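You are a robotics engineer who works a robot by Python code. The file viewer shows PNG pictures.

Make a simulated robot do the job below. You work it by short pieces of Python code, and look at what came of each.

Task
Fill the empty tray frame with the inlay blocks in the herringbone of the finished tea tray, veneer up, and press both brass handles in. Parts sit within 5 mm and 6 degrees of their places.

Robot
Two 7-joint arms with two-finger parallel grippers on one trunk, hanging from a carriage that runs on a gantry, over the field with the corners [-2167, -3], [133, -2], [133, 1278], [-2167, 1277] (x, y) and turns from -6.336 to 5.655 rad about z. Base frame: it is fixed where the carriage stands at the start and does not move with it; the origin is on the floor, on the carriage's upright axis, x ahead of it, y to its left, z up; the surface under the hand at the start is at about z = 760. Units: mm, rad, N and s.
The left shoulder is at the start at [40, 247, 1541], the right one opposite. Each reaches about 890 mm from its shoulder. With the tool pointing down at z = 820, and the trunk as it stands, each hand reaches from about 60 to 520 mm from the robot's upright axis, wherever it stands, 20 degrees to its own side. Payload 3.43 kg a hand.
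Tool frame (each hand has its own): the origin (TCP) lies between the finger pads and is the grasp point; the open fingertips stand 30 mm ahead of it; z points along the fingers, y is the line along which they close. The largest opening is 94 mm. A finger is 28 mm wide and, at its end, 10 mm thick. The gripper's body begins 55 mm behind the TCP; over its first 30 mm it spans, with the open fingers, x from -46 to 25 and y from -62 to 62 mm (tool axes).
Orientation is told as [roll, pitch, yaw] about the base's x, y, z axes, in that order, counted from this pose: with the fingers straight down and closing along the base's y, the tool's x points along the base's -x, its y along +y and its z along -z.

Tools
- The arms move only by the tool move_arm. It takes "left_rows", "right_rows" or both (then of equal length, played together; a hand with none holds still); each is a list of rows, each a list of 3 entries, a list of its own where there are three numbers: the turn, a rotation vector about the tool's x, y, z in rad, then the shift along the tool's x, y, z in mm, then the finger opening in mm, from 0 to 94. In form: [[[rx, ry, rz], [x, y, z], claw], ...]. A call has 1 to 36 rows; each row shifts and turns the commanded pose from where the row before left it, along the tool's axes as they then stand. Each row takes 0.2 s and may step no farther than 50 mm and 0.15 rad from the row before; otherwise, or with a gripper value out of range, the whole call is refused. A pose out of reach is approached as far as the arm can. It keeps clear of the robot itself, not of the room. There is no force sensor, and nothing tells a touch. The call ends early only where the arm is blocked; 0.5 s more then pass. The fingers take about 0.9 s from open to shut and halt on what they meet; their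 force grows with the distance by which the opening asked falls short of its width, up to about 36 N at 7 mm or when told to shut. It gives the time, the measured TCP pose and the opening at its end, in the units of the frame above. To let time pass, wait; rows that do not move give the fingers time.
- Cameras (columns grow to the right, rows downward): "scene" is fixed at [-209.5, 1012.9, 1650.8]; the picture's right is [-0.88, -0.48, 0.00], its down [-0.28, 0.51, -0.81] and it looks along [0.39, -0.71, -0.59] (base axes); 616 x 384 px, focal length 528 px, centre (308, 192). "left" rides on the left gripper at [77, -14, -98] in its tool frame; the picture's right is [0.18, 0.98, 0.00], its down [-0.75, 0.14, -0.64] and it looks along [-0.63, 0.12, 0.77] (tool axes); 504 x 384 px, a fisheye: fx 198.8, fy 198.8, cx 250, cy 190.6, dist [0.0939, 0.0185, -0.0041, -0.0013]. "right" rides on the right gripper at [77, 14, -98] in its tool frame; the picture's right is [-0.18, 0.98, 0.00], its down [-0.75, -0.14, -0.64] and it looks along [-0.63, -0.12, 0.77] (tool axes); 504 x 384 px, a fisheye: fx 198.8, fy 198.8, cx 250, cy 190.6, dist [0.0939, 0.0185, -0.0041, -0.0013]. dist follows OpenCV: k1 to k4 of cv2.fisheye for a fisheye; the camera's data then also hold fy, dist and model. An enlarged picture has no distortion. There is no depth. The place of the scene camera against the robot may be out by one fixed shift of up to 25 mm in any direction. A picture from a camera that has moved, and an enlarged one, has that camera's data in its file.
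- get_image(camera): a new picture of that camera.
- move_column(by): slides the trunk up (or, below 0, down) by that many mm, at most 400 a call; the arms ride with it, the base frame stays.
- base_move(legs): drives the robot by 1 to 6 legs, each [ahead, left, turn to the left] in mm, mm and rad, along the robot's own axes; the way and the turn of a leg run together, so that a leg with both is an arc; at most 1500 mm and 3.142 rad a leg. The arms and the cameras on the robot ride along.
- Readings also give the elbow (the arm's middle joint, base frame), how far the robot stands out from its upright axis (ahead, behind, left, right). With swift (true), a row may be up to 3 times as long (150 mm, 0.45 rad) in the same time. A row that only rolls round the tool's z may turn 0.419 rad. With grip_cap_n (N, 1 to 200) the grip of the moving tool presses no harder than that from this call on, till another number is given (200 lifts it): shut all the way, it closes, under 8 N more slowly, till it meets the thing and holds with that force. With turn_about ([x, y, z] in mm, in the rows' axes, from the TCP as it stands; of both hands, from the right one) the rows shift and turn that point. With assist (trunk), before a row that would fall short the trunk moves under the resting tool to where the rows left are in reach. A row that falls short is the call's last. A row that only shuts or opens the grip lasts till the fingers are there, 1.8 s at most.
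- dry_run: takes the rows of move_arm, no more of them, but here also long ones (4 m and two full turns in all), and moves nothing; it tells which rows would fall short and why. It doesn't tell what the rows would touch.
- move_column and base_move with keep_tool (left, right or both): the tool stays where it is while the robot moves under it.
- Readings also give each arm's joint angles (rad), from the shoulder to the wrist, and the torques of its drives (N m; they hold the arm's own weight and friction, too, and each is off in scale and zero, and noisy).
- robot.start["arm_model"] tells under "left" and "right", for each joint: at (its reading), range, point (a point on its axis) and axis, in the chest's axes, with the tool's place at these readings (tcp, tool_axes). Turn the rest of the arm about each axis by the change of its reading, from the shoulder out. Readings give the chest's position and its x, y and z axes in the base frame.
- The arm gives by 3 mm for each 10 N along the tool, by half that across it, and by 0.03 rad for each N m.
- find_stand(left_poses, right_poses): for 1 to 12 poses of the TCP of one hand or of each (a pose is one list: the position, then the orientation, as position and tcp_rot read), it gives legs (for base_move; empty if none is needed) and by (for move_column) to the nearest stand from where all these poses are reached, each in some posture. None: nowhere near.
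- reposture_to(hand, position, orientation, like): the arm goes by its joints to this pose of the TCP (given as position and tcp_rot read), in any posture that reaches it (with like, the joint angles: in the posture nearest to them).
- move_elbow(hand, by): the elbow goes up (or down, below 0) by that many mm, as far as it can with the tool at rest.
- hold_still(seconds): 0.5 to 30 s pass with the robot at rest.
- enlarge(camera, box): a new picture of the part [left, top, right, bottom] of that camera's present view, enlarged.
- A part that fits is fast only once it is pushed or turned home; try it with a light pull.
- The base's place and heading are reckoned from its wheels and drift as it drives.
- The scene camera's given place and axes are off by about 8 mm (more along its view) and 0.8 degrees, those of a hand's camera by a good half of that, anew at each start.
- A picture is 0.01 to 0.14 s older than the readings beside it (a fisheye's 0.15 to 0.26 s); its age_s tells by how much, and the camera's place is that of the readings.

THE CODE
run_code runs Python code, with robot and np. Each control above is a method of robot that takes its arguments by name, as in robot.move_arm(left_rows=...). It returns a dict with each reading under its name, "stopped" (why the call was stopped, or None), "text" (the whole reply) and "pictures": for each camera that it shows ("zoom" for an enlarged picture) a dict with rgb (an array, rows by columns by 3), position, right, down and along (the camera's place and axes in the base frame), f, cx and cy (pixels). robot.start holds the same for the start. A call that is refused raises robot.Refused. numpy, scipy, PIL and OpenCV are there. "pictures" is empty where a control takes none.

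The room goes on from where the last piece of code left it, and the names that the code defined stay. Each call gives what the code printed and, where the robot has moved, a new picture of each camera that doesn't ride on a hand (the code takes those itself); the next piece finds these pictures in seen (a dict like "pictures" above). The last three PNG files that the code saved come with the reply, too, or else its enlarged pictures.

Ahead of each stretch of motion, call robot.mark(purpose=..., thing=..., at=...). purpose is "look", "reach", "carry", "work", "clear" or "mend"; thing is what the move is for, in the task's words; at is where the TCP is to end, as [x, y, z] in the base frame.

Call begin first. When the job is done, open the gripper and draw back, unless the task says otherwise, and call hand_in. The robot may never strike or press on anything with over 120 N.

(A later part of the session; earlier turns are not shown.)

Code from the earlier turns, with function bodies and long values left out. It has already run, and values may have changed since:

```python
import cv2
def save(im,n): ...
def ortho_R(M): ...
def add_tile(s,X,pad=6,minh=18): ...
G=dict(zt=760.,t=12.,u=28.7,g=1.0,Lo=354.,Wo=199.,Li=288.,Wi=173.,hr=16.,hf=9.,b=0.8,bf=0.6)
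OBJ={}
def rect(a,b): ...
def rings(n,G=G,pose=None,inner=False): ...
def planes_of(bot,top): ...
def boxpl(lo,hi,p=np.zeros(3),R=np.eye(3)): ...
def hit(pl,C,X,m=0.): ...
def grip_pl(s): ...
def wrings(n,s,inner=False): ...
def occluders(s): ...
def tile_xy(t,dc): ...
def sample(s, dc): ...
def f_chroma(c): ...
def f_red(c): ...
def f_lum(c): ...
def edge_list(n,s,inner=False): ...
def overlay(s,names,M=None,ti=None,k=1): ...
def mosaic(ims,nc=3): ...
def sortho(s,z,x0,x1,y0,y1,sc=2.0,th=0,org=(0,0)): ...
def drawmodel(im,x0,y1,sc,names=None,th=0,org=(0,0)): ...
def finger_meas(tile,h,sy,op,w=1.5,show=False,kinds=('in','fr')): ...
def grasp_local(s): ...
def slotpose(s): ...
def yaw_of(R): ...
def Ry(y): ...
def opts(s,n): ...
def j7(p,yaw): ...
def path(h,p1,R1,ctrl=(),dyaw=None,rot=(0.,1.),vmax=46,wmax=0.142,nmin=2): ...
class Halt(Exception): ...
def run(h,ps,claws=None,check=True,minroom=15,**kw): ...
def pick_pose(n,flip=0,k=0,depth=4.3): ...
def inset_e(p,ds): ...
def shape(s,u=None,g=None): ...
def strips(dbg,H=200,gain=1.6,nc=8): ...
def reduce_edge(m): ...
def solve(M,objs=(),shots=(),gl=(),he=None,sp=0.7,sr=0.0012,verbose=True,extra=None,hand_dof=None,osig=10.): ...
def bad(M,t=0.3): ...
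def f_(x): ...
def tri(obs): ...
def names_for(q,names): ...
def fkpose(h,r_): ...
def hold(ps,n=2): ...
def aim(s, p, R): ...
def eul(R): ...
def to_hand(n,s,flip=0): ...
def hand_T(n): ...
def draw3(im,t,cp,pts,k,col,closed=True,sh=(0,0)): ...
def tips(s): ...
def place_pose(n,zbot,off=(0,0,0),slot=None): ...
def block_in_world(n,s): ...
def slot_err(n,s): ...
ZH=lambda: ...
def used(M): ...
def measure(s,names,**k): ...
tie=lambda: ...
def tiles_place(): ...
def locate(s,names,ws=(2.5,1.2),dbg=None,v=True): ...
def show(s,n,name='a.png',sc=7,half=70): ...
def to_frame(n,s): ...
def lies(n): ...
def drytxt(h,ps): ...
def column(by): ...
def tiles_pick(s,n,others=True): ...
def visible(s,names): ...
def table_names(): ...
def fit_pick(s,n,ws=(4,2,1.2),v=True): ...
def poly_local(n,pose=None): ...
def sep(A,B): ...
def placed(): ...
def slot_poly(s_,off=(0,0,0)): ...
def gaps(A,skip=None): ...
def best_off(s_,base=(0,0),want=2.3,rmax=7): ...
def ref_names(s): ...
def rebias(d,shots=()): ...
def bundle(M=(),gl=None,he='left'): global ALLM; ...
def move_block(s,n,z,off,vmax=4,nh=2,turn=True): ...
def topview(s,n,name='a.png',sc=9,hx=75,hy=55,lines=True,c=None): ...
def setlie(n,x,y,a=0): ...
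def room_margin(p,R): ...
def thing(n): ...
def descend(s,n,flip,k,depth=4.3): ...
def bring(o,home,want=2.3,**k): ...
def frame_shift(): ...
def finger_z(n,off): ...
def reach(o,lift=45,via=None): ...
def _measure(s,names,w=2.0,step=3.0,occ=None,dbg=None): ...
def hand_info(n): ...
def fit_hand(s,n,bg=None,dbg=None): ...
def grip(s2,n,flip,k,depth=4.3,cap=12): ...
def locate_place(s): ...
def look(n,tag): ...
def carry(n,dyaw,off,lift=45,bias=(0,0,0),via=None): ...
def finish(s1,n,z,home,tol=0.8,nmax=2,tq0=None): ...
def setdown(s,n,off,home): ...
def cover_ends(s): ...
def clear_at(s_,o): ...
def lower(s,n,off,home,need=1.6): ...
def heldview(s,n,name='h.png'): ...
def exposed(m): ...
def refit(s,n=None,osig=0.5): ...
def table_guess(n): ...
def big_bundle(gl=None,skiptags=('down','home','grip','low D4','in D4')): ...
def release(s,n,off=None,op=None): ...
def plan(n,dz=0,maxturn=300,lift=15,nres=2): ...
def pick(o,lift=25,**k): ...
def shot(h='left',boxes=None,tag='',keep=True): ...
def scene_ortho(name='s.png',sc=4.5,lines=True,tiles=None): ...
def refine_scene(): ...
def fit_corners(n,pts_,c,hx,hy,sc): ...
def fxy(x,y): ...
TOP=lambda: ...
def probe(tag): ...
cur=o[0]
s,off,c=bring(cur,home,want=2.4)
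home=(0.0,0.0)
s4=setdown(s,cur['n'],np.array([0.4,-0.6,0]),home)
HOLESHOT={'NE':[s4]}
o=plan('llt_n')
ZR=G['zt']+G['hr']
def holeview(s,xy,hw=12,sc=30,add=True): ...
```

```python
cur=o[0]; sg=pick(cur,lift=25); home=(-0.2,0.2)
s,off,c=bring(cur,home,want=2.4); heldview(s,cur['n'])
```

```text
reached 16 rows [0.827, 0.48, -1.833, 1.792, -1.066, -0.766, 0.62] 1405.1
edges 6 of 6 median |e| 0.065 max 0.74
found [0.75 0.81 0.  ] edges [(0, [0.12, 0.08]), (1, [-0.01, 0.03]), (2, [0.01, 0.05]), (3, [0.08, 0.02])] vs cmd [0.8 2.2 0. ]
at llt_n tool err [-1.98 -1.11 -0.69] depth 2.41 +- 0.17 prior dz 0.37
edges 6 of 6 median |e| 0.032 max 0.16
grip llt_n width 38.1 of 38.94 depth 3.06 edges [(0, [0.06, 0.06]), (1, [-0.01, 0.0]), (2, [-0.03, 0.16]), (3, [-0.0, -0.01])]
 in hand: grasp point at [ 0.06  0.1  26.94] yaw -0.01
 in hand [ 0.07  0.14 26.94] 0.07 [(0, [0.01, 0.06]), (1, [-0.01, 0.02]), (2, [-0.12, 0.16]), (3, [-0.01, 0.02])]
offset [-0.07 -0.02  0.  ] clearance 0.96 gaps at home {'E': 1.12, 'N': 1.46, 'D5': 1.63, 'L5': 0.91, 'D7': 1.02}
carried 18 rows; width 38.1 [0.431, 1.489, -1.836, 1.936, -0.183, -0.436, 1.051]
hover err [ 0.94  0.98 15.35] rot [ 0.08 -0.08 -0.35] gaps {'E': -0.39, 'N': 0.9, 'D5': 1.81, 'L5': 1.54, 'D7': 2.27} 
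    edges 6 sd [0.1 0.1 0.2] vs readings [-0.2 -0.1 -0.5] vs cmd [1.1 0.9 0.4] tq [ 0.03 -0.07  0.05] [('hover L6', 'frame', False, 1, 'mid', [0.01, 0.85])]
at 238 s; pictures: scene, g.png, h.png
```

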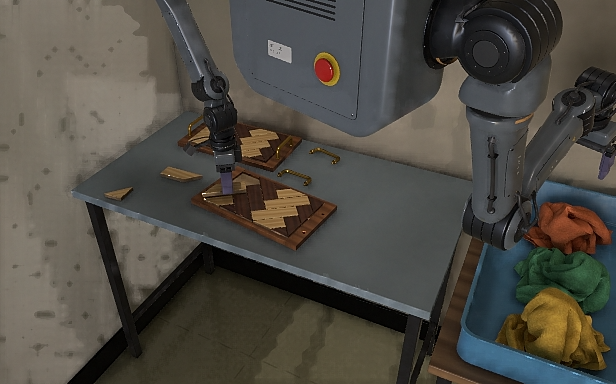

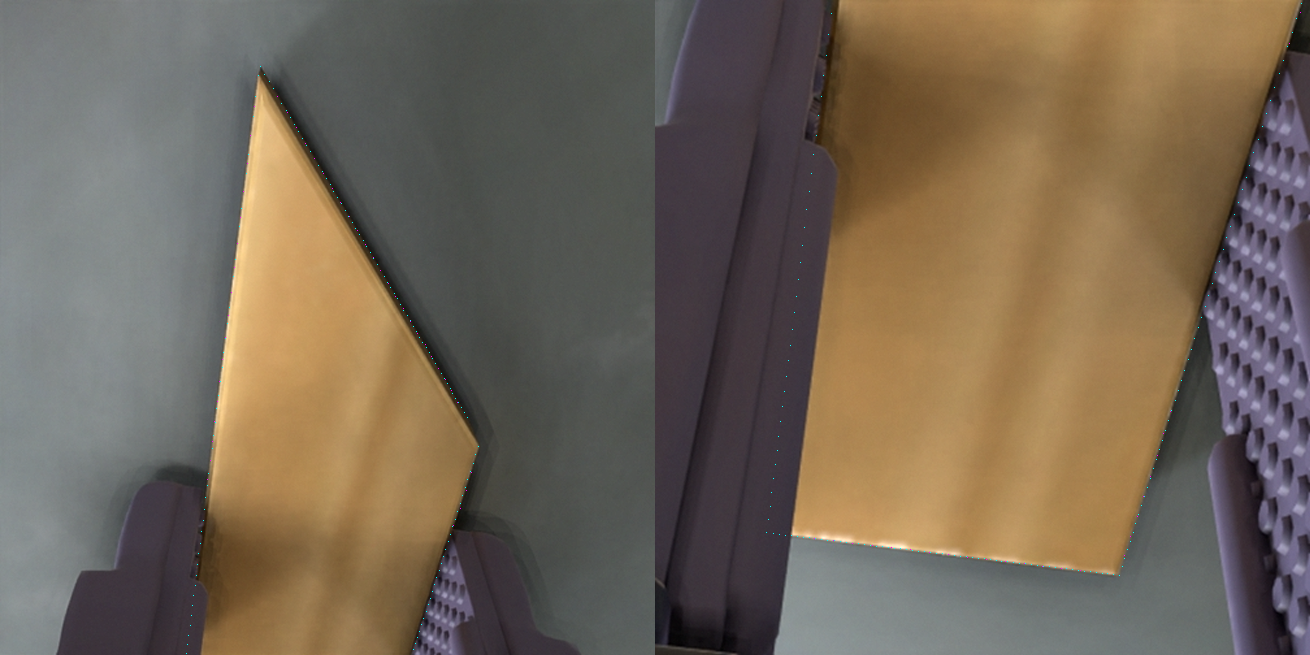

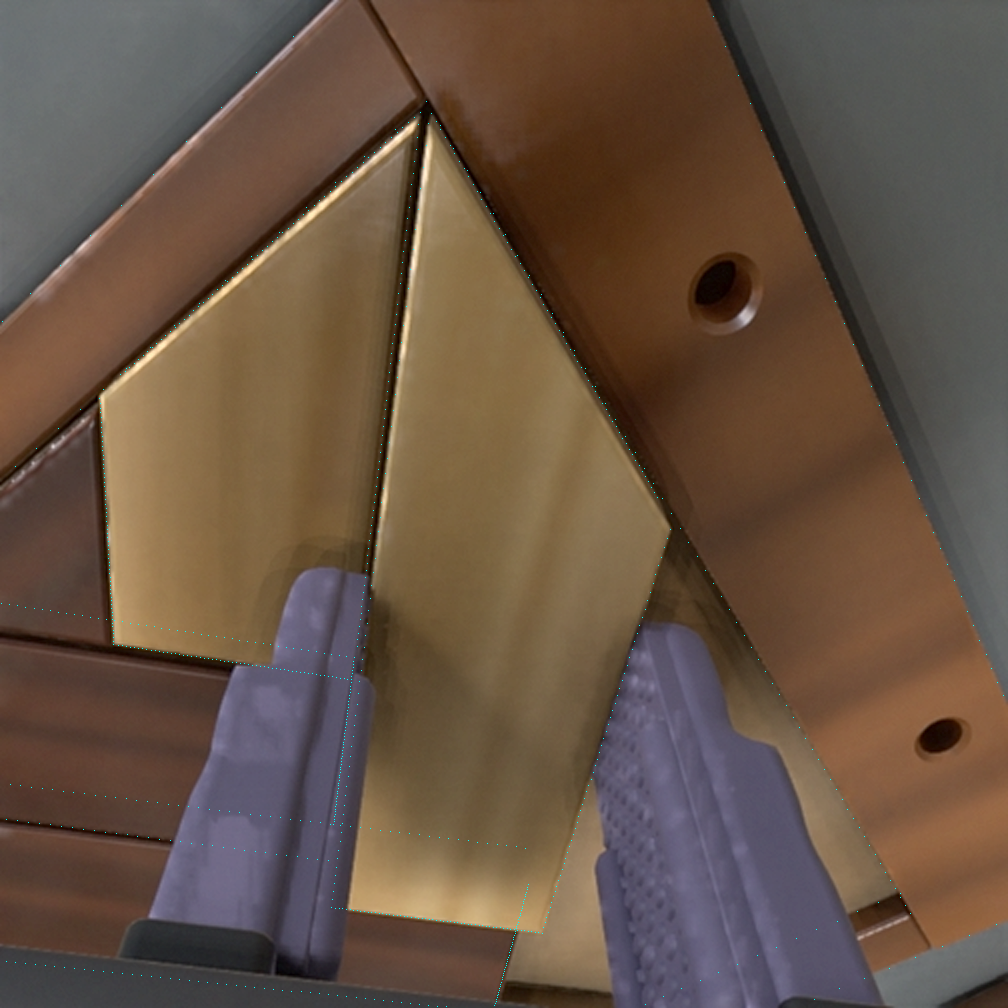

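```python
n=cur['n'];zf=G['zt']+G['hf']
move_block(s,n,zf+8.3,np.array([0.4,0.4,0]));s1=look(n,'down')
z=finger_z(n,np.r_[home,0]);print(z-zf)
```

```text
down err [-1.18 -0.91  8.46] rot [ 0.08 -0.04  0.13] gaps {'E': 2.11, 'N': 2.49, 'D5': 1.75, 'L5': 0.87, 'D7': -0.41} 
    edges 6 sd [0.08 0.08 0.17] vs readings [ 0.6 -0.4 -0.1] vs cmd [-0.6 -0.3  0.5] tq [0.13 0.04 0.  ] [('down L6', 'frame', False, 1, 'mid', [-0.04, 0.73])]
6.059479481847575
at 239 s; pictures: scene, 1750_zoom.png, 1751_zoom.png, 1752_zoom.png
```

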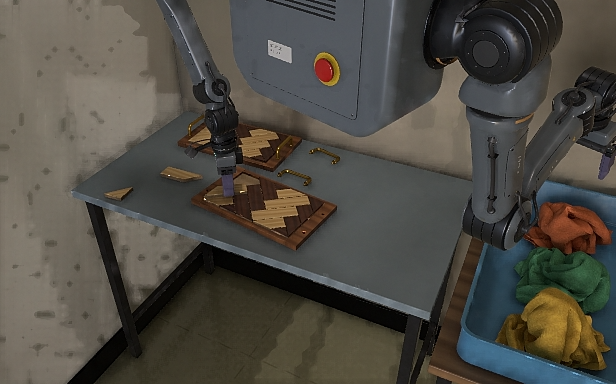

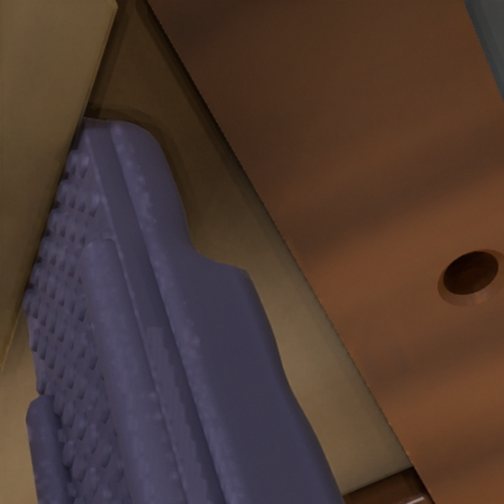

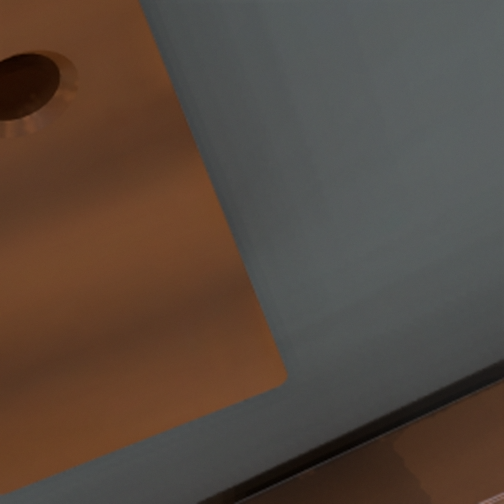

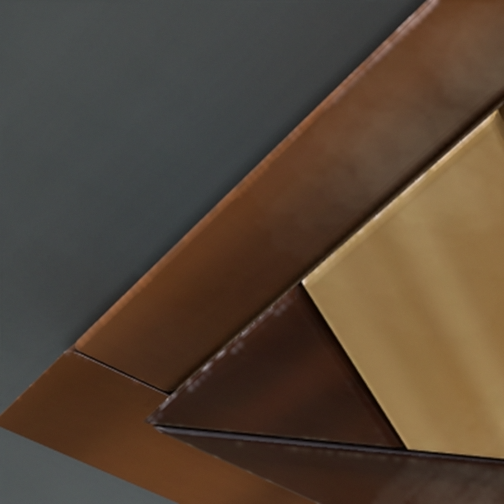

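```python
home=(-0.55,0.0); s4=finish(s1,n,z,home); HOLESHOT['NE'].append(s1)
```

```text
home err [-0.29 -0.07  6.93] rot [ 0.14 -0.04  0.15] gaps {'E': 1.23, 'N': 1.64, 'D5': 1.79, 'L5': 0.86, 'D7': 0.82} 
    edges 6 sd [0.08 0.08 0.17] vs readings [-0.4 -0.7 -1.3] vs cmd [ 0.  -0.2  1.1] tq [-0.02  0.02 -0.01] [('home L6', 'frame', False, 1, 'mid', [-0.09, 0.69])]
released; predicted [-0.29 -0.07  0.15] hand moved [-1.02  0.09  9.91] of [0. 0.] vs readings [-0.7  0.1 -1.8] tq [0.06, 0.11, 0.02]
lie {'D5': ([-1.58, -0.06, -0.49], 1), 'L5': ([-0.09, 0.48, -0.32], 0), 'L6': ([-1.15, -0.39, 0.07], 3), 'D7': ([-1.17, 0.9, 0.2], 1)}
at 241 s; pictures: scene, a.png
```

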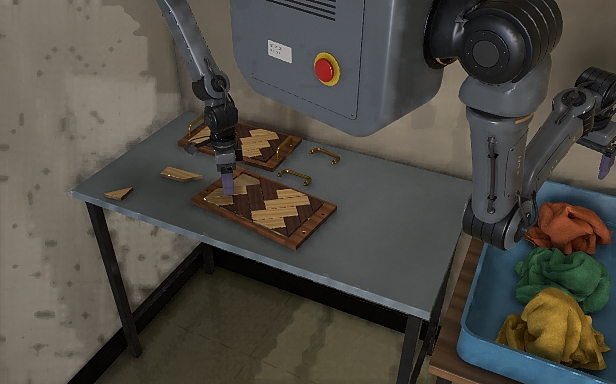

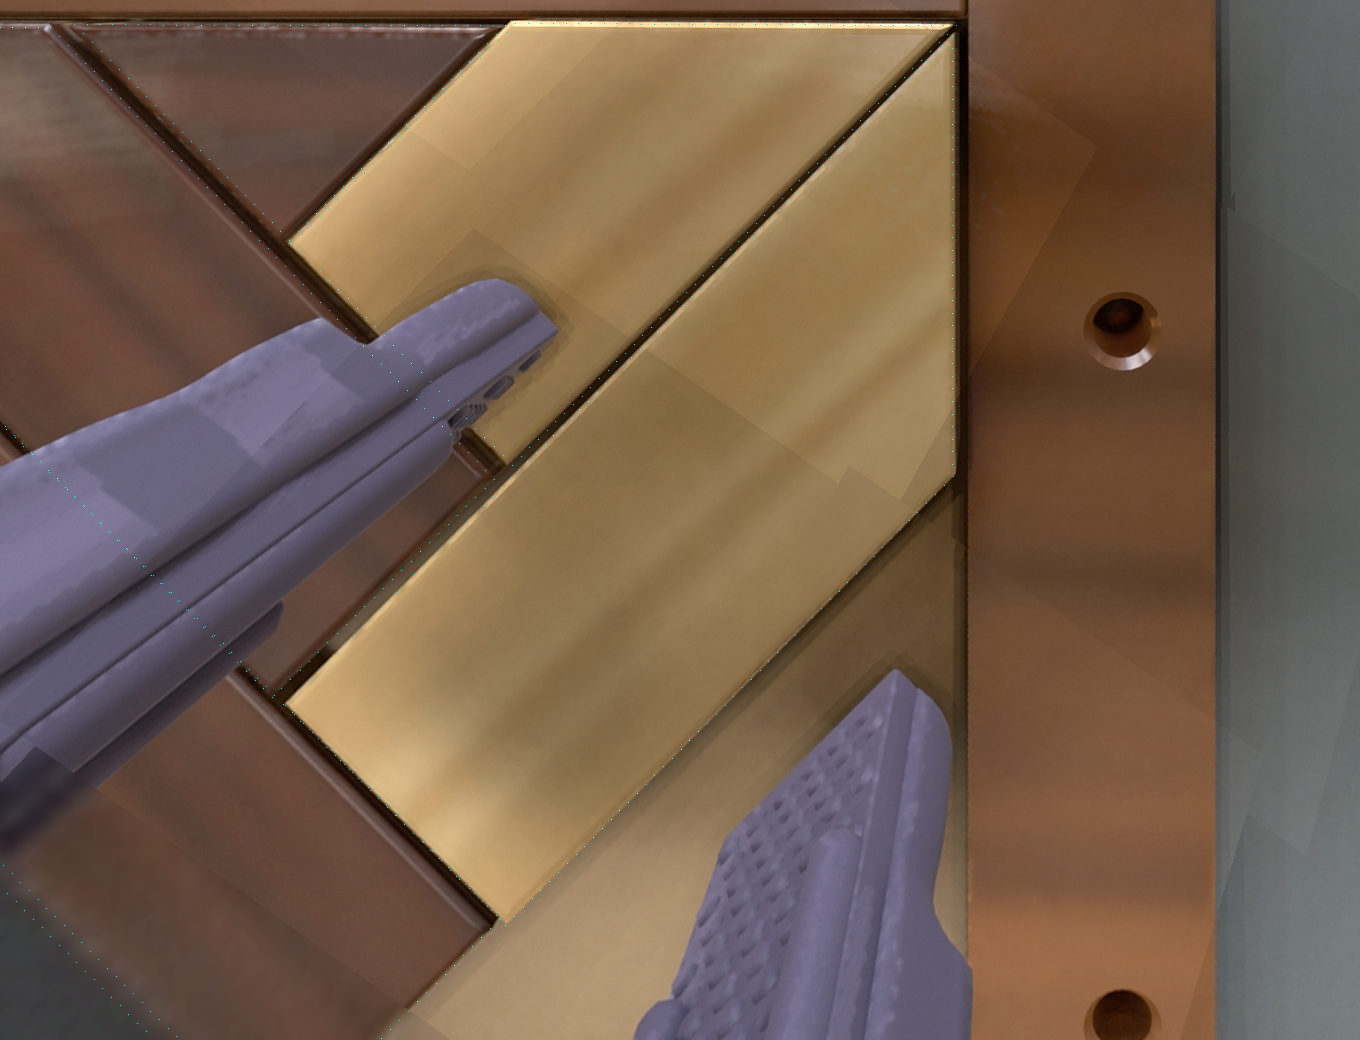

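```python
HOLESHOT['NE'].append(s4)
for hm in [(-1,0),(-1.2,0.1),(-1.3,-0.1),(-0.8,0.2)]: print(hm,gaps(slot_poly('L7',np.r_[hm,0])))
print(OBJ['llt_f']);o=plan('llt_f')
```

```text
(-1, 0) {'E': 1.92, 'S': 1.05, 'L6': 0.82, 'D8': 1.63, 'D7': 1.74}
(-1.2, 0.1) {'E': 2.12, 'S': 1.15, 'L6': 0.61, 'D8': 1.56, 'D7': 1.53}
(-1.3, -0.1) {'E': 2.22, 'S': 0.95, 'L6': 0.68, 'D8': 1.35, 'D7': 1.6}
(-0.8, 0.2) {'E': 1.72, 'S': 1.25, 'L6': 0.82, 'D8': 1.91, 'D7': 1.74}
{'slot': 'L7', 'pose': array([727.06079458,  52.58551389,   2.45544721]), 'on': 'table'}
 flip 0 k 0 pick yaw -174 turn -35 then -146: ok
 flip 0 k 0 pick yaw -174 turn -35 then 214: row 24: joint 7 at its end (1 is at the shoulder); short by 12.0 mm and 0.227 rad; another
 flip 0 k 180 pick yaw 6 turn 145 then -146: row 12: joint 3, 7 at its end (1 is at the shoulder); short by 15.0 mm and 0.209 rad; anot
 flip 0 k 180 pick yaw 6 turn 145 then 214: row 12: joint 3, 7 at its end (1 is at the shoulder); short by 15.0 mm and 0.209 rad; anot
 flip 0 k 180 pick yaw 6 turn -215 then -146: row 17: joint 1, 7 at its end (1 is at the shoulder); short by 7.0 mm and 0.087 rad; anoth
 flip 0 k 180 pick yaw 6 turn -215 then 214: ok
at 241 s; pictures: scene
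```

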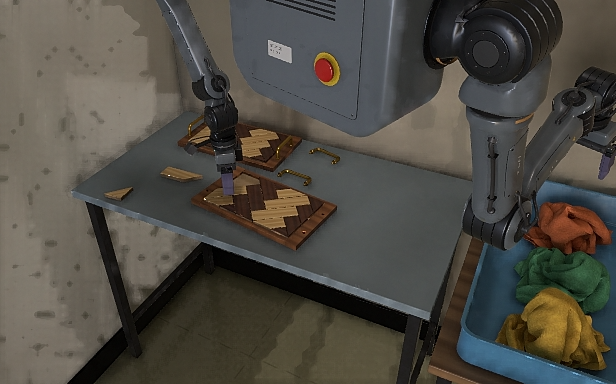

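```python
cur=o[0]; sg=pick(cur,lift=25); home=(-1.0,0.05)
s,off,c=bring(cur,home,want=2.4); heldview(s,cur['n'])
```

```text
reached 10 rows [0.326, 1.55, -1.831, 1.48, -0.066, 0.075, 0.354] 1407.7
edges 7 of 7 median |e| 0.019 max 0.62
found [ 0.36 -0.23 -0.  ] edges [(0, [0.0, 0.07]), (1, [0.01, -0.0]), (2, [0.18, 0.03]), (3, [0.01, -0.0])] vs cmd [ 0.1 -0.5  0.8]
at llt_f tool err [ 0.11 -0.29  0.4 ] depth 3.5 +- 0.15 prior dz 0.95
edges 7 of 7 median |e| 0.068 max 0.54
grip llt_f width 38.2 of 38.94 depth 3.47 edges [(0, [0.02, 0.13]), (1, [0.02, 0.02]), (2, [0.13, 0.15]), (3, [0.03, 0.0])]
 in hand: grasp point at [-0.21  0.04 26.54] yaw -0.18
 in hand [-0.24  0.03 26.54] -0.04 [(0, [-0.07, 0.21]), (1, [0.02, 0.08]), (2, [-0.03, 0.04]), (3, [0.03, 0.04])]
offset [-0.26  0.15  0.  ] clearance 1.18 gaps at home {'E': 1.92, 'S': 1.1, 'L6': 0.79, 'D8': 1.67, 'D7': 1.7}
carried 24 rows; width 38.4 [0.346, 1.454, -1.566, 1.874, -0.382, -0.396, -2.033]
hover err [-1.49  1.05 16.04] rot [ 0.03  0.01 -0.15] gaps {'E': 2.25, 'S': 2.16, 'L6': -0.3, 'D8': 2.02, 'D7': 0.51} 
    edges 5 sd [0.21 0.11 0.18] vs readings [-0.3  0.   0.1] vs cmd [-1.2  1.   1. ] tq [0.15 0.02 0.05] [('hover L7', 'frame', True, 0, 'mid', [0.42, -0.51])]
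at 251 s; pictures: scene, g.png, h.png
```

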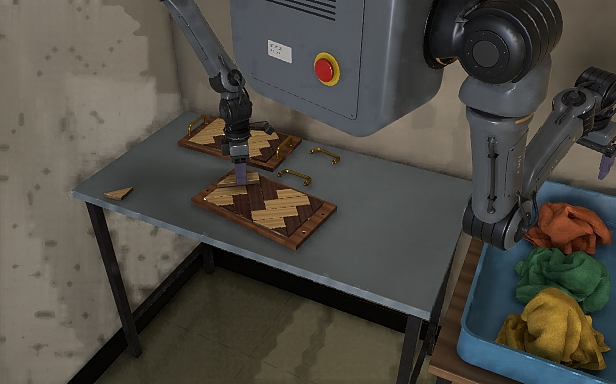

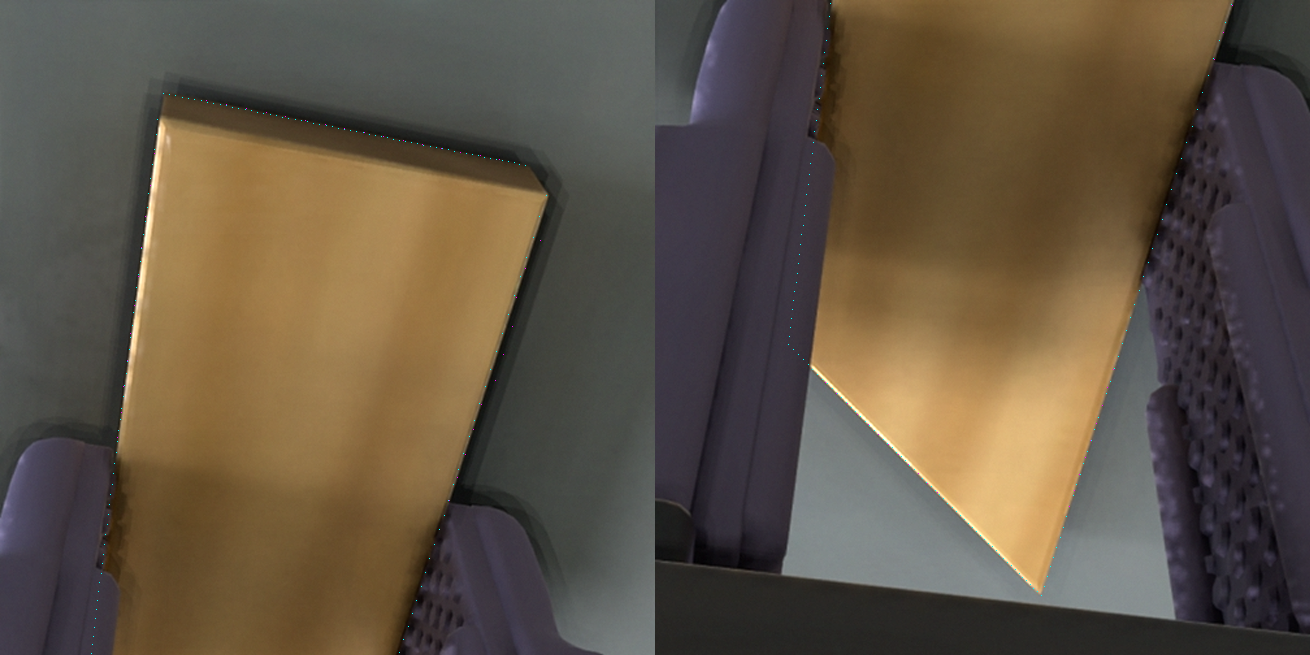

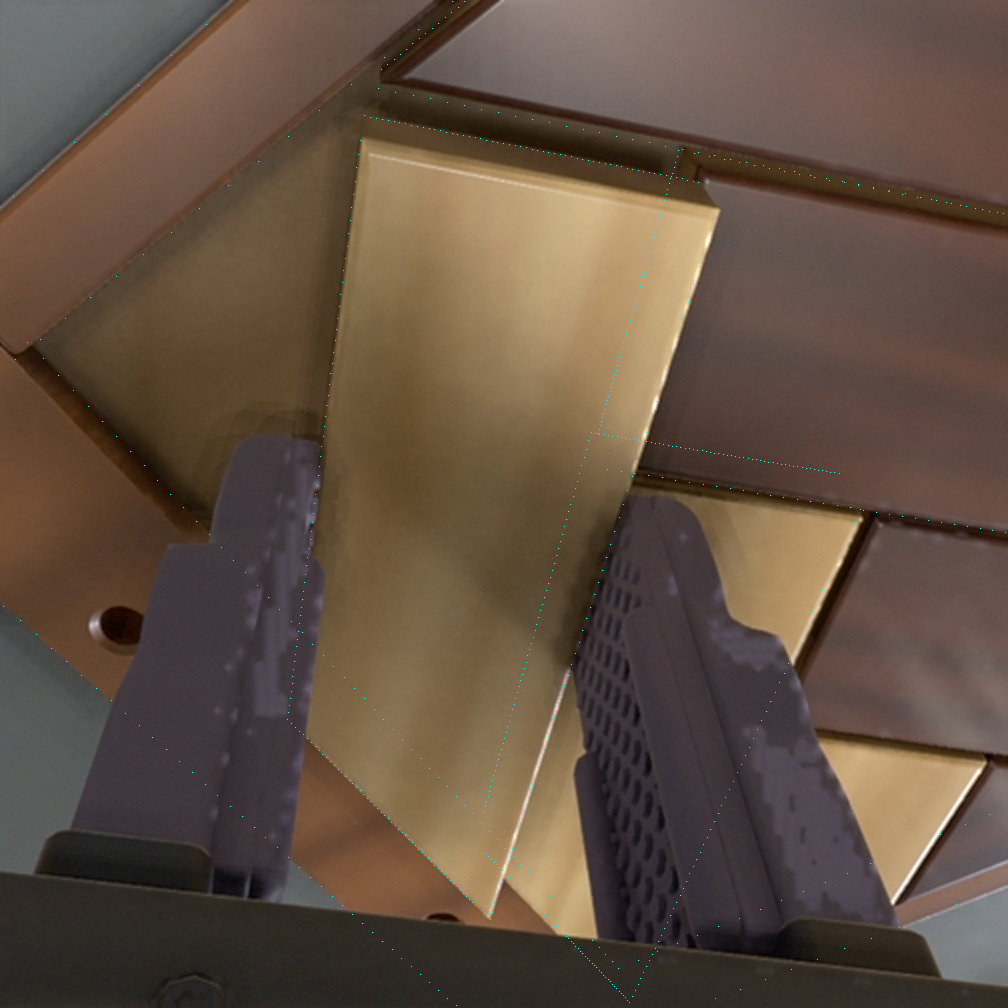

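```python
n=cur['n']
move_block(s,n,zf+8.6,np.array([-0.3,-0.1,0]));s1=look(n,'down')
z=finger_z(n,np.r_[home,0]);print(z-zf);heldview(s1,n)
```

```text
down err [-1.12 -0.57  9.43] rot [ 0.03  0.04 -0.16] gaps {'E': 1.87, 'S': 0.54, 'L6': 1.11, 'D8': 1.13, 'D7': 1.92} 
    edges 5 sd [0.21 0.09 0.18] vs readings [-0.7 -0.1 -0.1] vs cmd [-2.   0.6  1.9] tq [0.14 0.01 0.03] [('down L7', 'frame', True, 0, 'mid', [0.19, -0.73])]
6.466687570320801
at 252 s; pictures: scene, h.png
```

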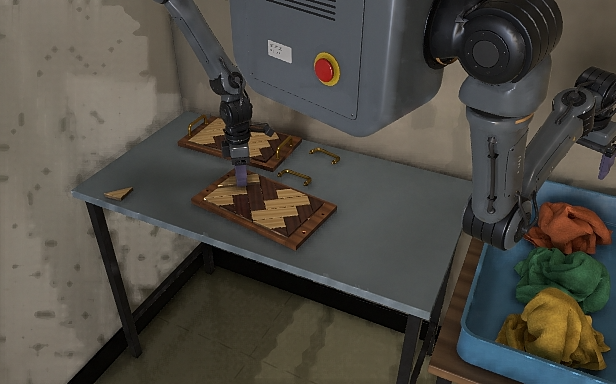

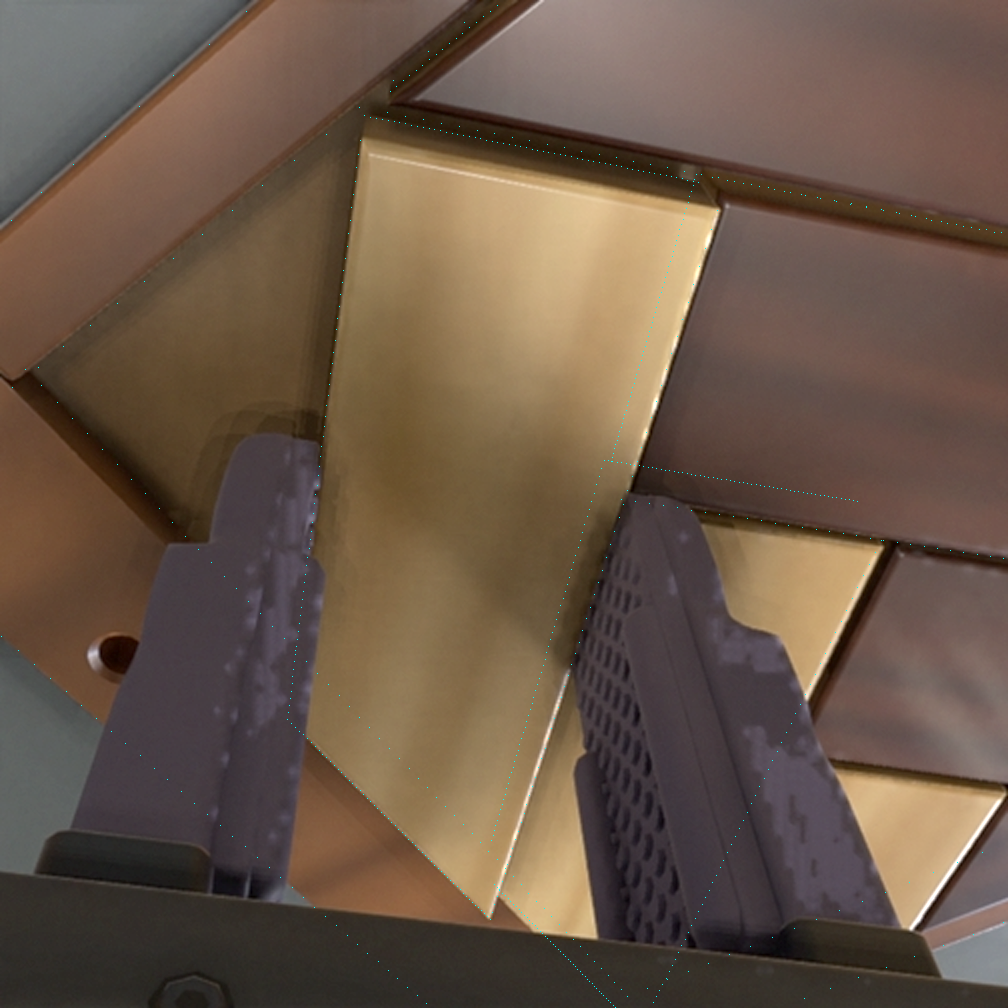

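```python
home=(-1.15,0.1); s4=finish(s1,n,z,home)
```

```text
home err [ 0.05 -0.02  5.37] rot [ 0.    0.04 -0.12] gaps {'E': 0.74, 'S': 1.08, 'L6': 1.56, 'D8': 2.37, 'D7': 2.39} 
    edges 4 sd [0.22 0.09 0.2 ] vs readings [-0.6  0.8 -0.4] vs cmd [ 0.4  0.  -0.4] tq [ 0.07  0.23 -0.01] [('home L7', 'frame', True, 0, 'mid', [0.82, -0.03])]
home err [-1.13  0.74  6.58] rot [ 0.08  0.03 -0.15] gaps {'E': 1.89, 'S': 1.85, 'L6': 0.18, 'D8': 2.06, 'D7': 0.99} 
    edges 5 sd [0.21 0.1  0.18] vs readings [-0.5 -0.3  0.4] vs cmd [ 0.5  0.6 -0.2] tq [0.08 0.01 0.02] [('home L7', 'frame', True, 0, 'mid', [0.3, -0.65])]
released; predicted [-1.15  0.1  -0.15] hand moved [ 0.   -1.5  10.14] of [-0.08 -0.64] vs readings [-0.1 -0.5 -1.2] tq [0.01, 0.18, -0.04]
lie {'L6': ([-1.23, -0.31, 0.04], 1), 'L7': ([-0.54, -0.28, -0.19], 3), 'D8': ([-2.8, 0.29, 0.14], 2), 'D7': ([-1.58, 1.31, 0.2], 1)}
at 256 s; pictures: scene, a.png
```

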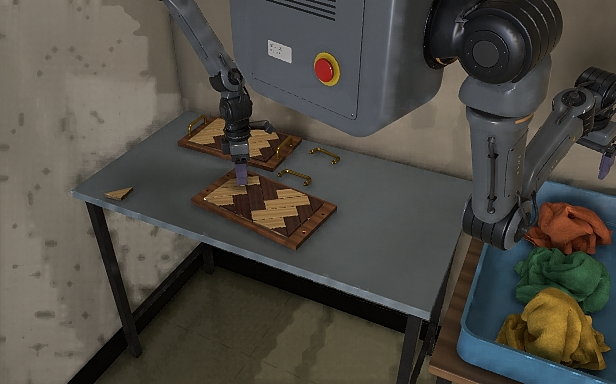

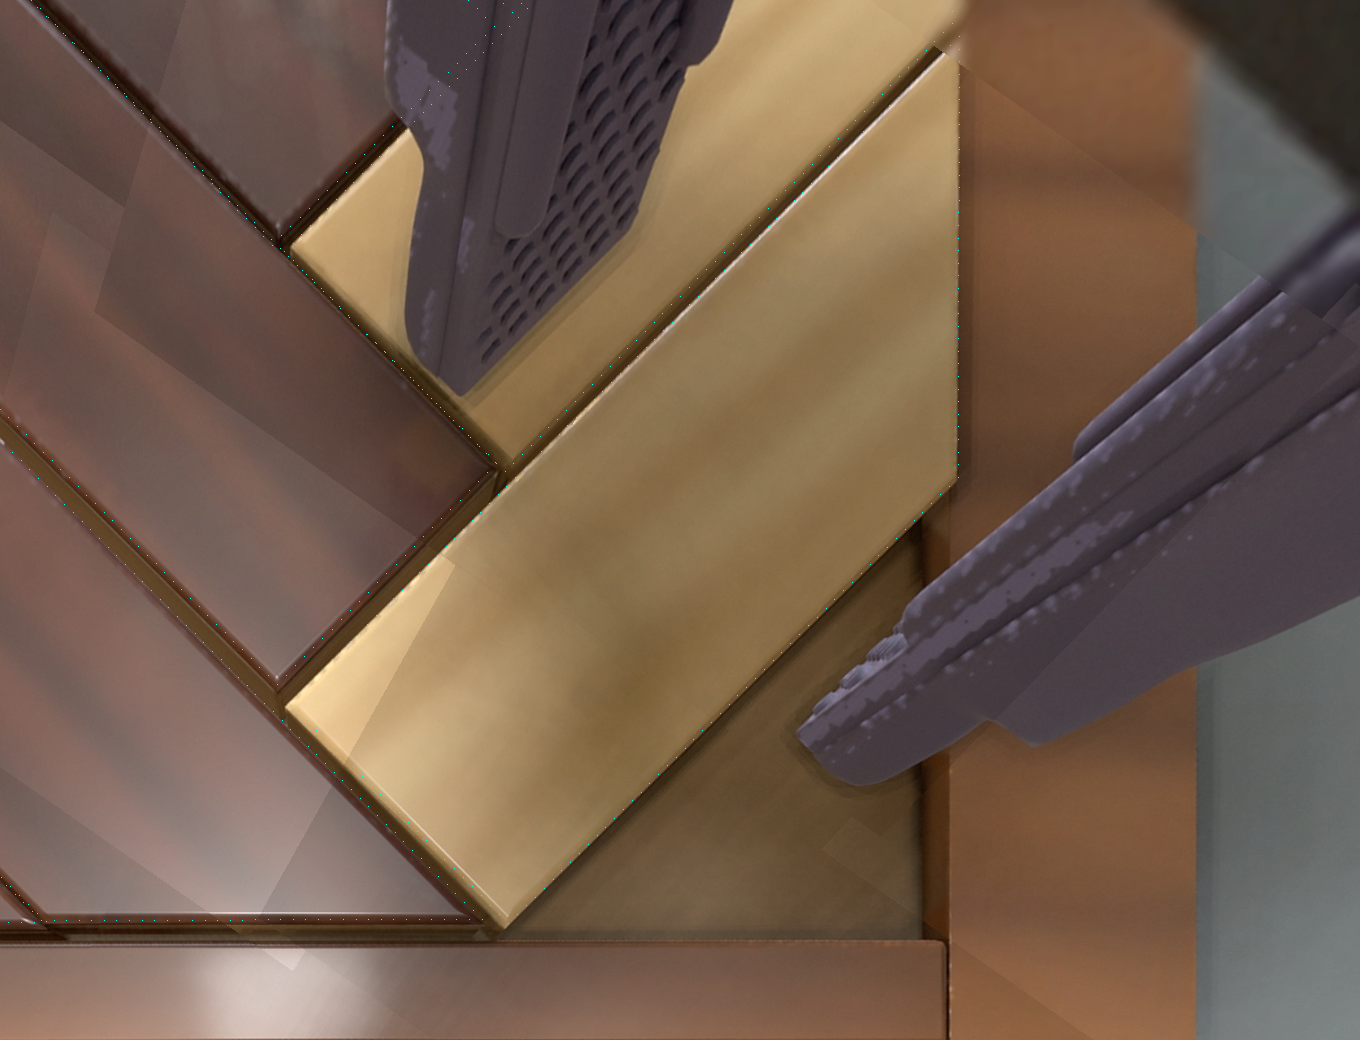

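```python
for hm in [(0,0),(-0.1,0.1)]: print(hm,gaps(slot_poly('L8',np.r_[hm,0])))
print(OBJ['lmt']);o=plan('lmt',nres=4)
```

```text
(0, 0) {'E': 0.92, 'S': 0.91, 'L7': 1.15, 'D8': 4.14}
(-0.1, 0.1) {'E': 1.02, 'S': 1.01, 'L7': 1.01, 'D8': 4.0}
{'slot': 'L8', 'pose': array([809.24727081, 208.96804813,  -3.00187357]), 'on': 'table'}
 flip 0 k 180 pick yaw 53 turn 13 then 167: ok
 flip 0 k 180 pick yaw 53 turn 13 then -193: row 19: joint 7 at its end (1 is at the shoulder); short by 8.0 mm and 0.087 rad; another 
 flip 0 k 0 pick yaw -127 turn -167 then 167: row 5: joint 7 at its end (1 is at the shoulder); short by 14.0 mm and 0.122 rad; another 
 flip 0 k 0 pick yaw -127 turn 193 then 167: row 23: joint 7 at its end (1 is at the shoulder); short by 14.0 mm and 0.122 rad; another
 flip 0 k 0 pick yaw -127 turn -167 then -193: row 5: joint 7 at its end (1 is at the shoulder); short by 14.0 mm and 0.122 rad; another 
 flip 0 k 0 pick yaw -127 turn 193 then -193: ok
at 256 s; pictures: scene
```

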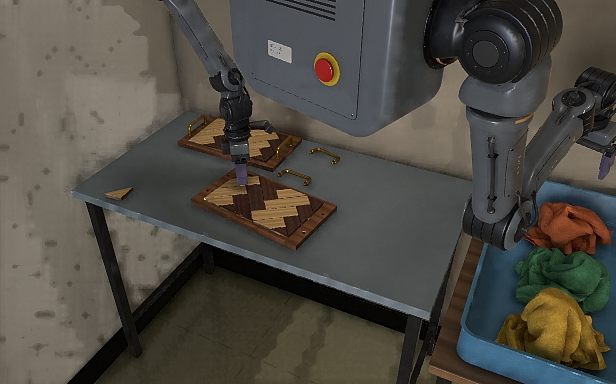

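```python
cur=o[0]; sg=pick(cur,lift=25); home=(-0.1,0.1)
s,off,c=bring(cur,home,want=2.4); heldview(s,cur['n'])
```

```text
reached 12 rows [-0.019, 1.401, -2.105, 1.218, 0.552, 0.131, -1.78] 1405.9
edges 3 of 3 median |e| 0.083 max 0.18
found [ 0.32 -0.34  0.  ] edges [(0, [0.01, 0.07]), (1, [0.18, 0.02]), (2, [0.1, 0.16])] vs cmd [ 0.5 -1.5 -1.3]
at lmt tool err [-0.91 -0.88  0.1 ] depth 3.2 +- 0.36 prior dz 0.19
edges 3 of 3 median |e| 0.038 max 0.1
grip lmt width 37.6 of 38.61 depth 3.69 edges [(0, [0.02, 0.01]), (1, [-0.03, 0.1]), (2, [0.05, 0.05])]
 in hand: grasp point at [ 0.95  0.16 26.31] yaw -0.23
 in hand [ 1.09  0.27 26.31] 0.16 [(0, [-0.09, 0.06]), (1, [-0.25, 0.12]), (2, [-0.06, 0.02])]
offset [-0.1  0.1  0. ] clearance 1.01 gaps at home {'E': 1.02, 'S': 1.01, 'L7': 1.01, 'D8': 4.0}
carried 27 rows; width 37.6 [0.499, 1.435, -1.646, 1.768, -0.447, -0.295, 1.1]
hover err [ 0.87  0.27 14.4 ] rot [ 0.08  0.16 -0.35] gaps {'E': -0.17, 'S': 1.07, 'L7': 1.58, 'D8': 4.4} 
    edges 4 sd [0.11 0.15 0.14] vs readings [-0.4  0.4 -0.7] vs cmd [ 1.   0.  -0.6] tq [ 0.06 -0.02 -0.03] [('hover L8', 'frame', False, 0, 'mid', [-0.53, 0.05]), ('hover L8', 'frame', False, 1, 'mid', [0.25, 0.54]), ('hover L8', 'frame', True, 1, 'mid', [0.13, 1.19])]
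at 267 s; pictures: scene, g.png, h.png
```

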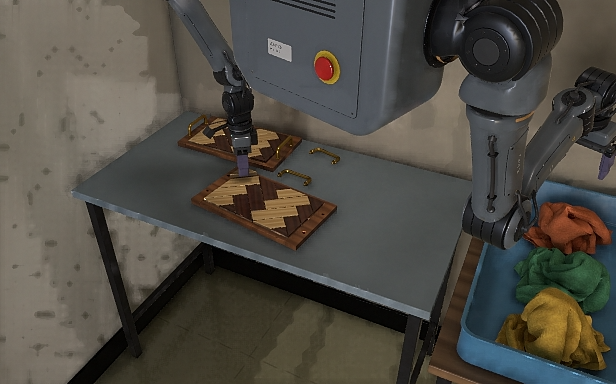

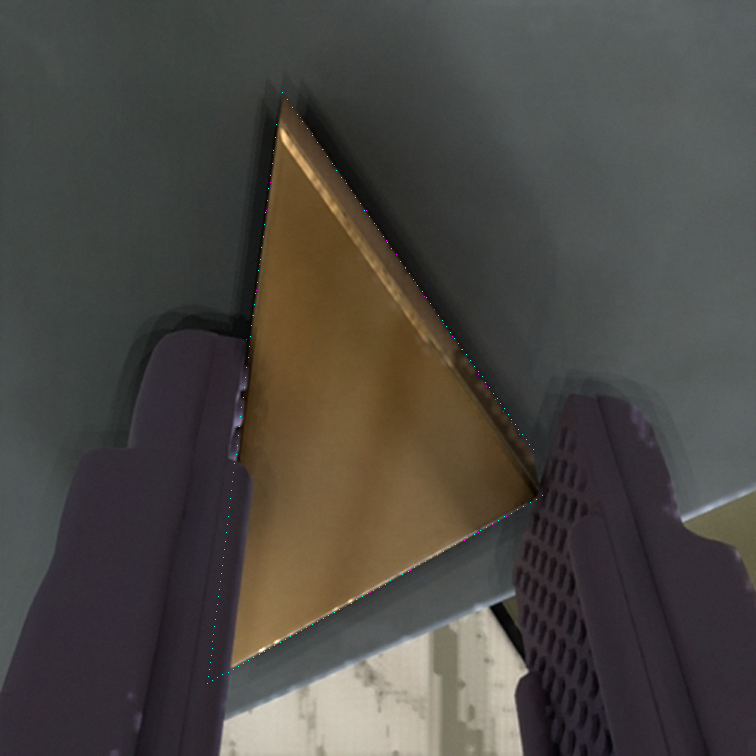

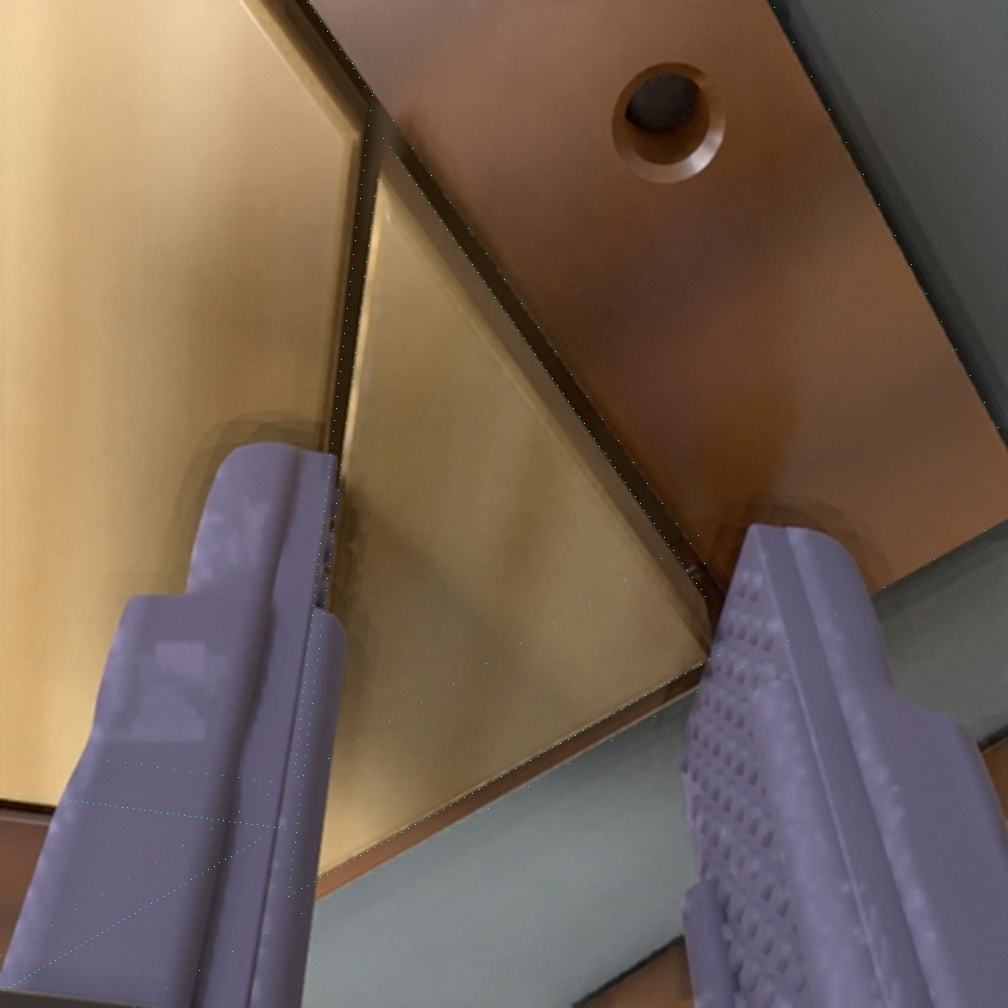

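```python
n=cur['n'];HOLESHOT['SE']=[s]
move_block(s,n,zf+8.6,np.array([0.55,0.1,0]));s1=look(n,'down')
z=finger_z(n,np.r_[home,0]);print(z-zf);heldview(s1,n)
```

```text
down err [ 0.74 -0.02  9.12] rot [0.04 0.11 0.08] gaps {'E': 0.15, 'S': 0.84, 'L7': 1.63, 'D8': 4.74} 
    edges 4 sd [0.08 0.14 0.13] vs readings [ 0.4  0.4 -0.7] vs cmd [ 1.2 -0.1 -0.1] tq [0.12 0.11 0.  ] [('down L8', 'frame', False, 0, 'mid', [-0.58, 0.06]), ('down L8', 'frame', False, 1, 'mid', [0.03, 0.82])]
6.691195404925111
at 268 s; pictures: scene, h.png
```

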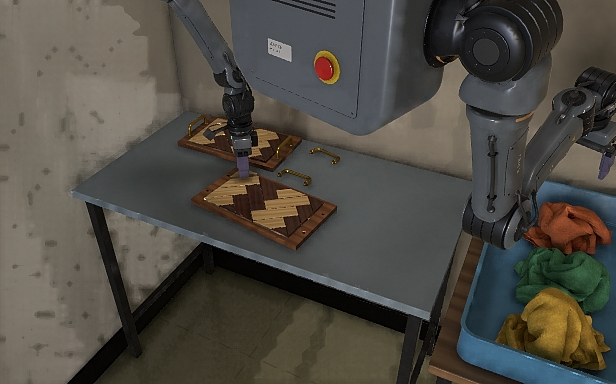

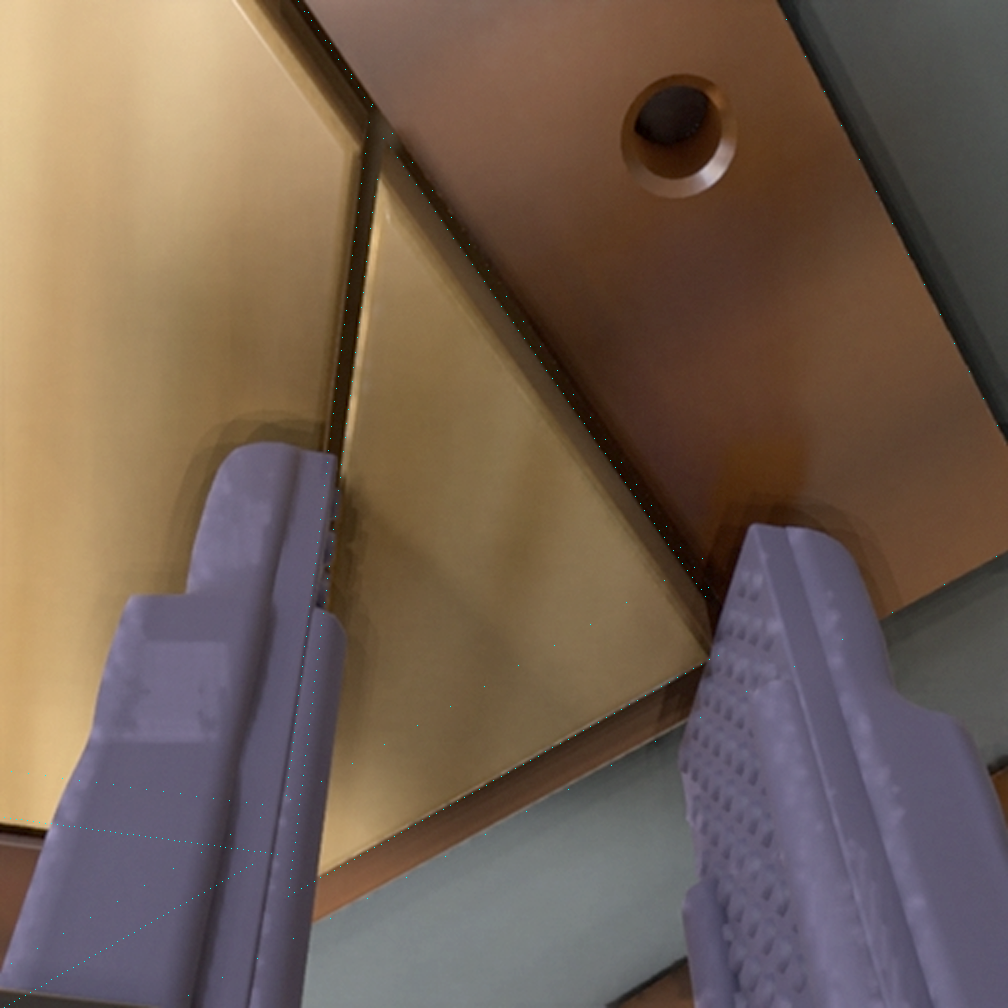

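```python
HOLESHOT['SE'].append(s1)
move_block(s1,n,zf+6.3,np.array([-0.2,0.3,0]),turn=False);s2=look(n,'home');heldview(s2,n)
```

```text
home err [-0.54  0.29  6.1 ] rot [0.06 0.1  0.08] gaps {'E': 1.43, 'S': 1.15, 'L7': 0.51, 'D8': 3.62} 
    edges 4 sd [0.11 0.14 0.13] vs readings [-0.2  0.1 -0.6] vs cmd [ 0.8 -0.1 -0.3] tq [ 0.07  0.08 -0.02] [('home L8', 'frame', False, 0, 'mid', [-0.6, 0.04]), ('home L8', 'frame', False, 1, 'mid', [0.15, 0.91]), ('home L8', 'frame', True, 1, 'mid', [0.58, 0.04])]
at 269 s; pictures: scene, h.png
```

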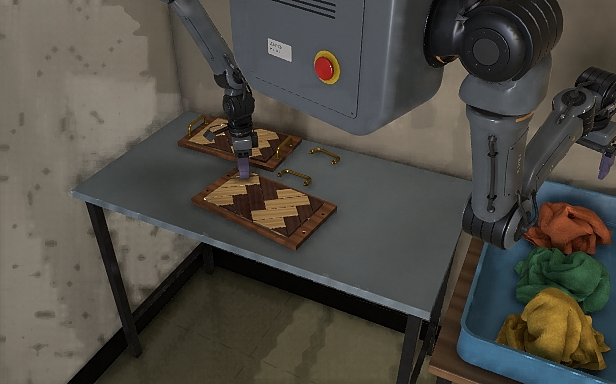

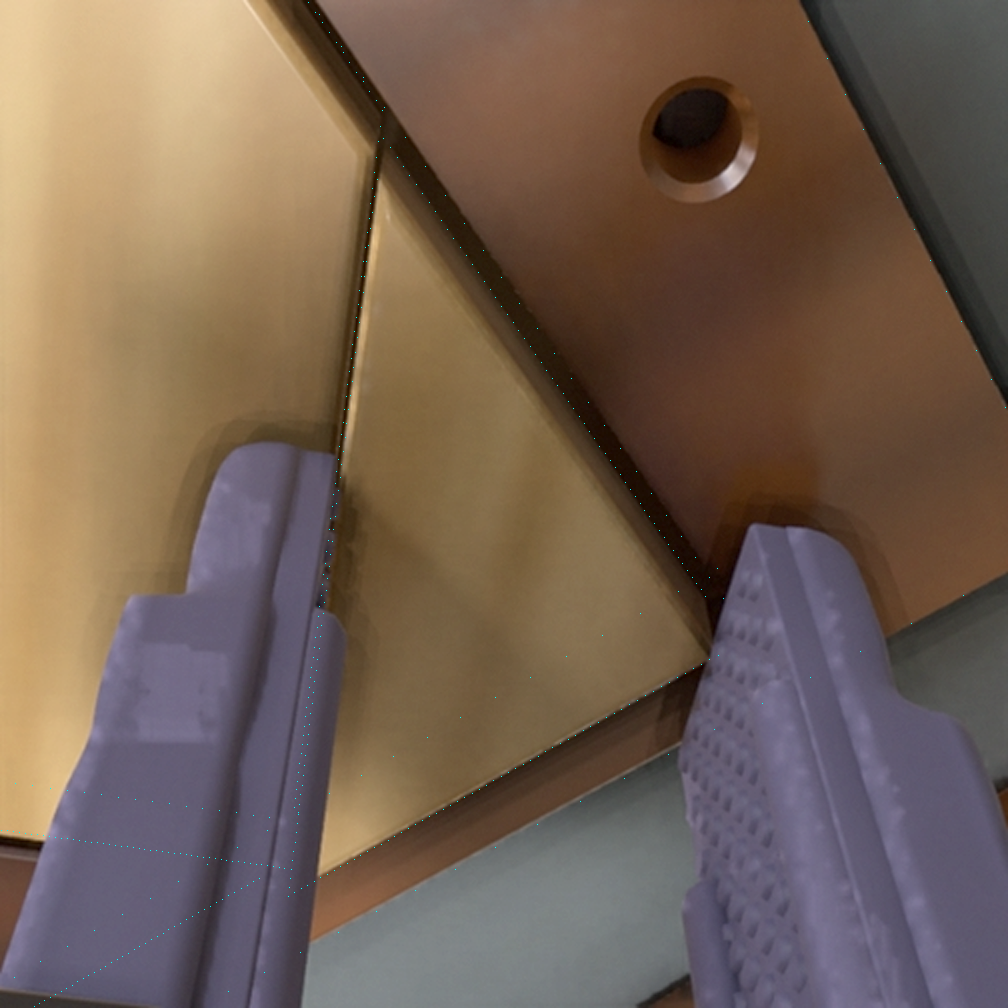

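```python
s4=release(s2,n,None);refit(s4,n);topview(s4,n,sc=8,hx=85,hy=65);HOLESHOT['SE']+= [s2,s4]
q=scene_ortho()
```

```text
released; predicted [-0.54  0.29  0.08] hand moved [ 0.05  0.33 11.64] of [0. 0.] vs readings [ 0.5  0.1 -1.4] tq [-0.02, -0.01, -0.02]
lie {'L7': ([-0.53, -0.28, -0.17], 1), 'L8': ([-1.06, -0.44, 0.19], 2), 'D8': ([-2.8, 0.29, 0.14], 0)}
at 271 s; pictures: scene, a.png, s.png
```

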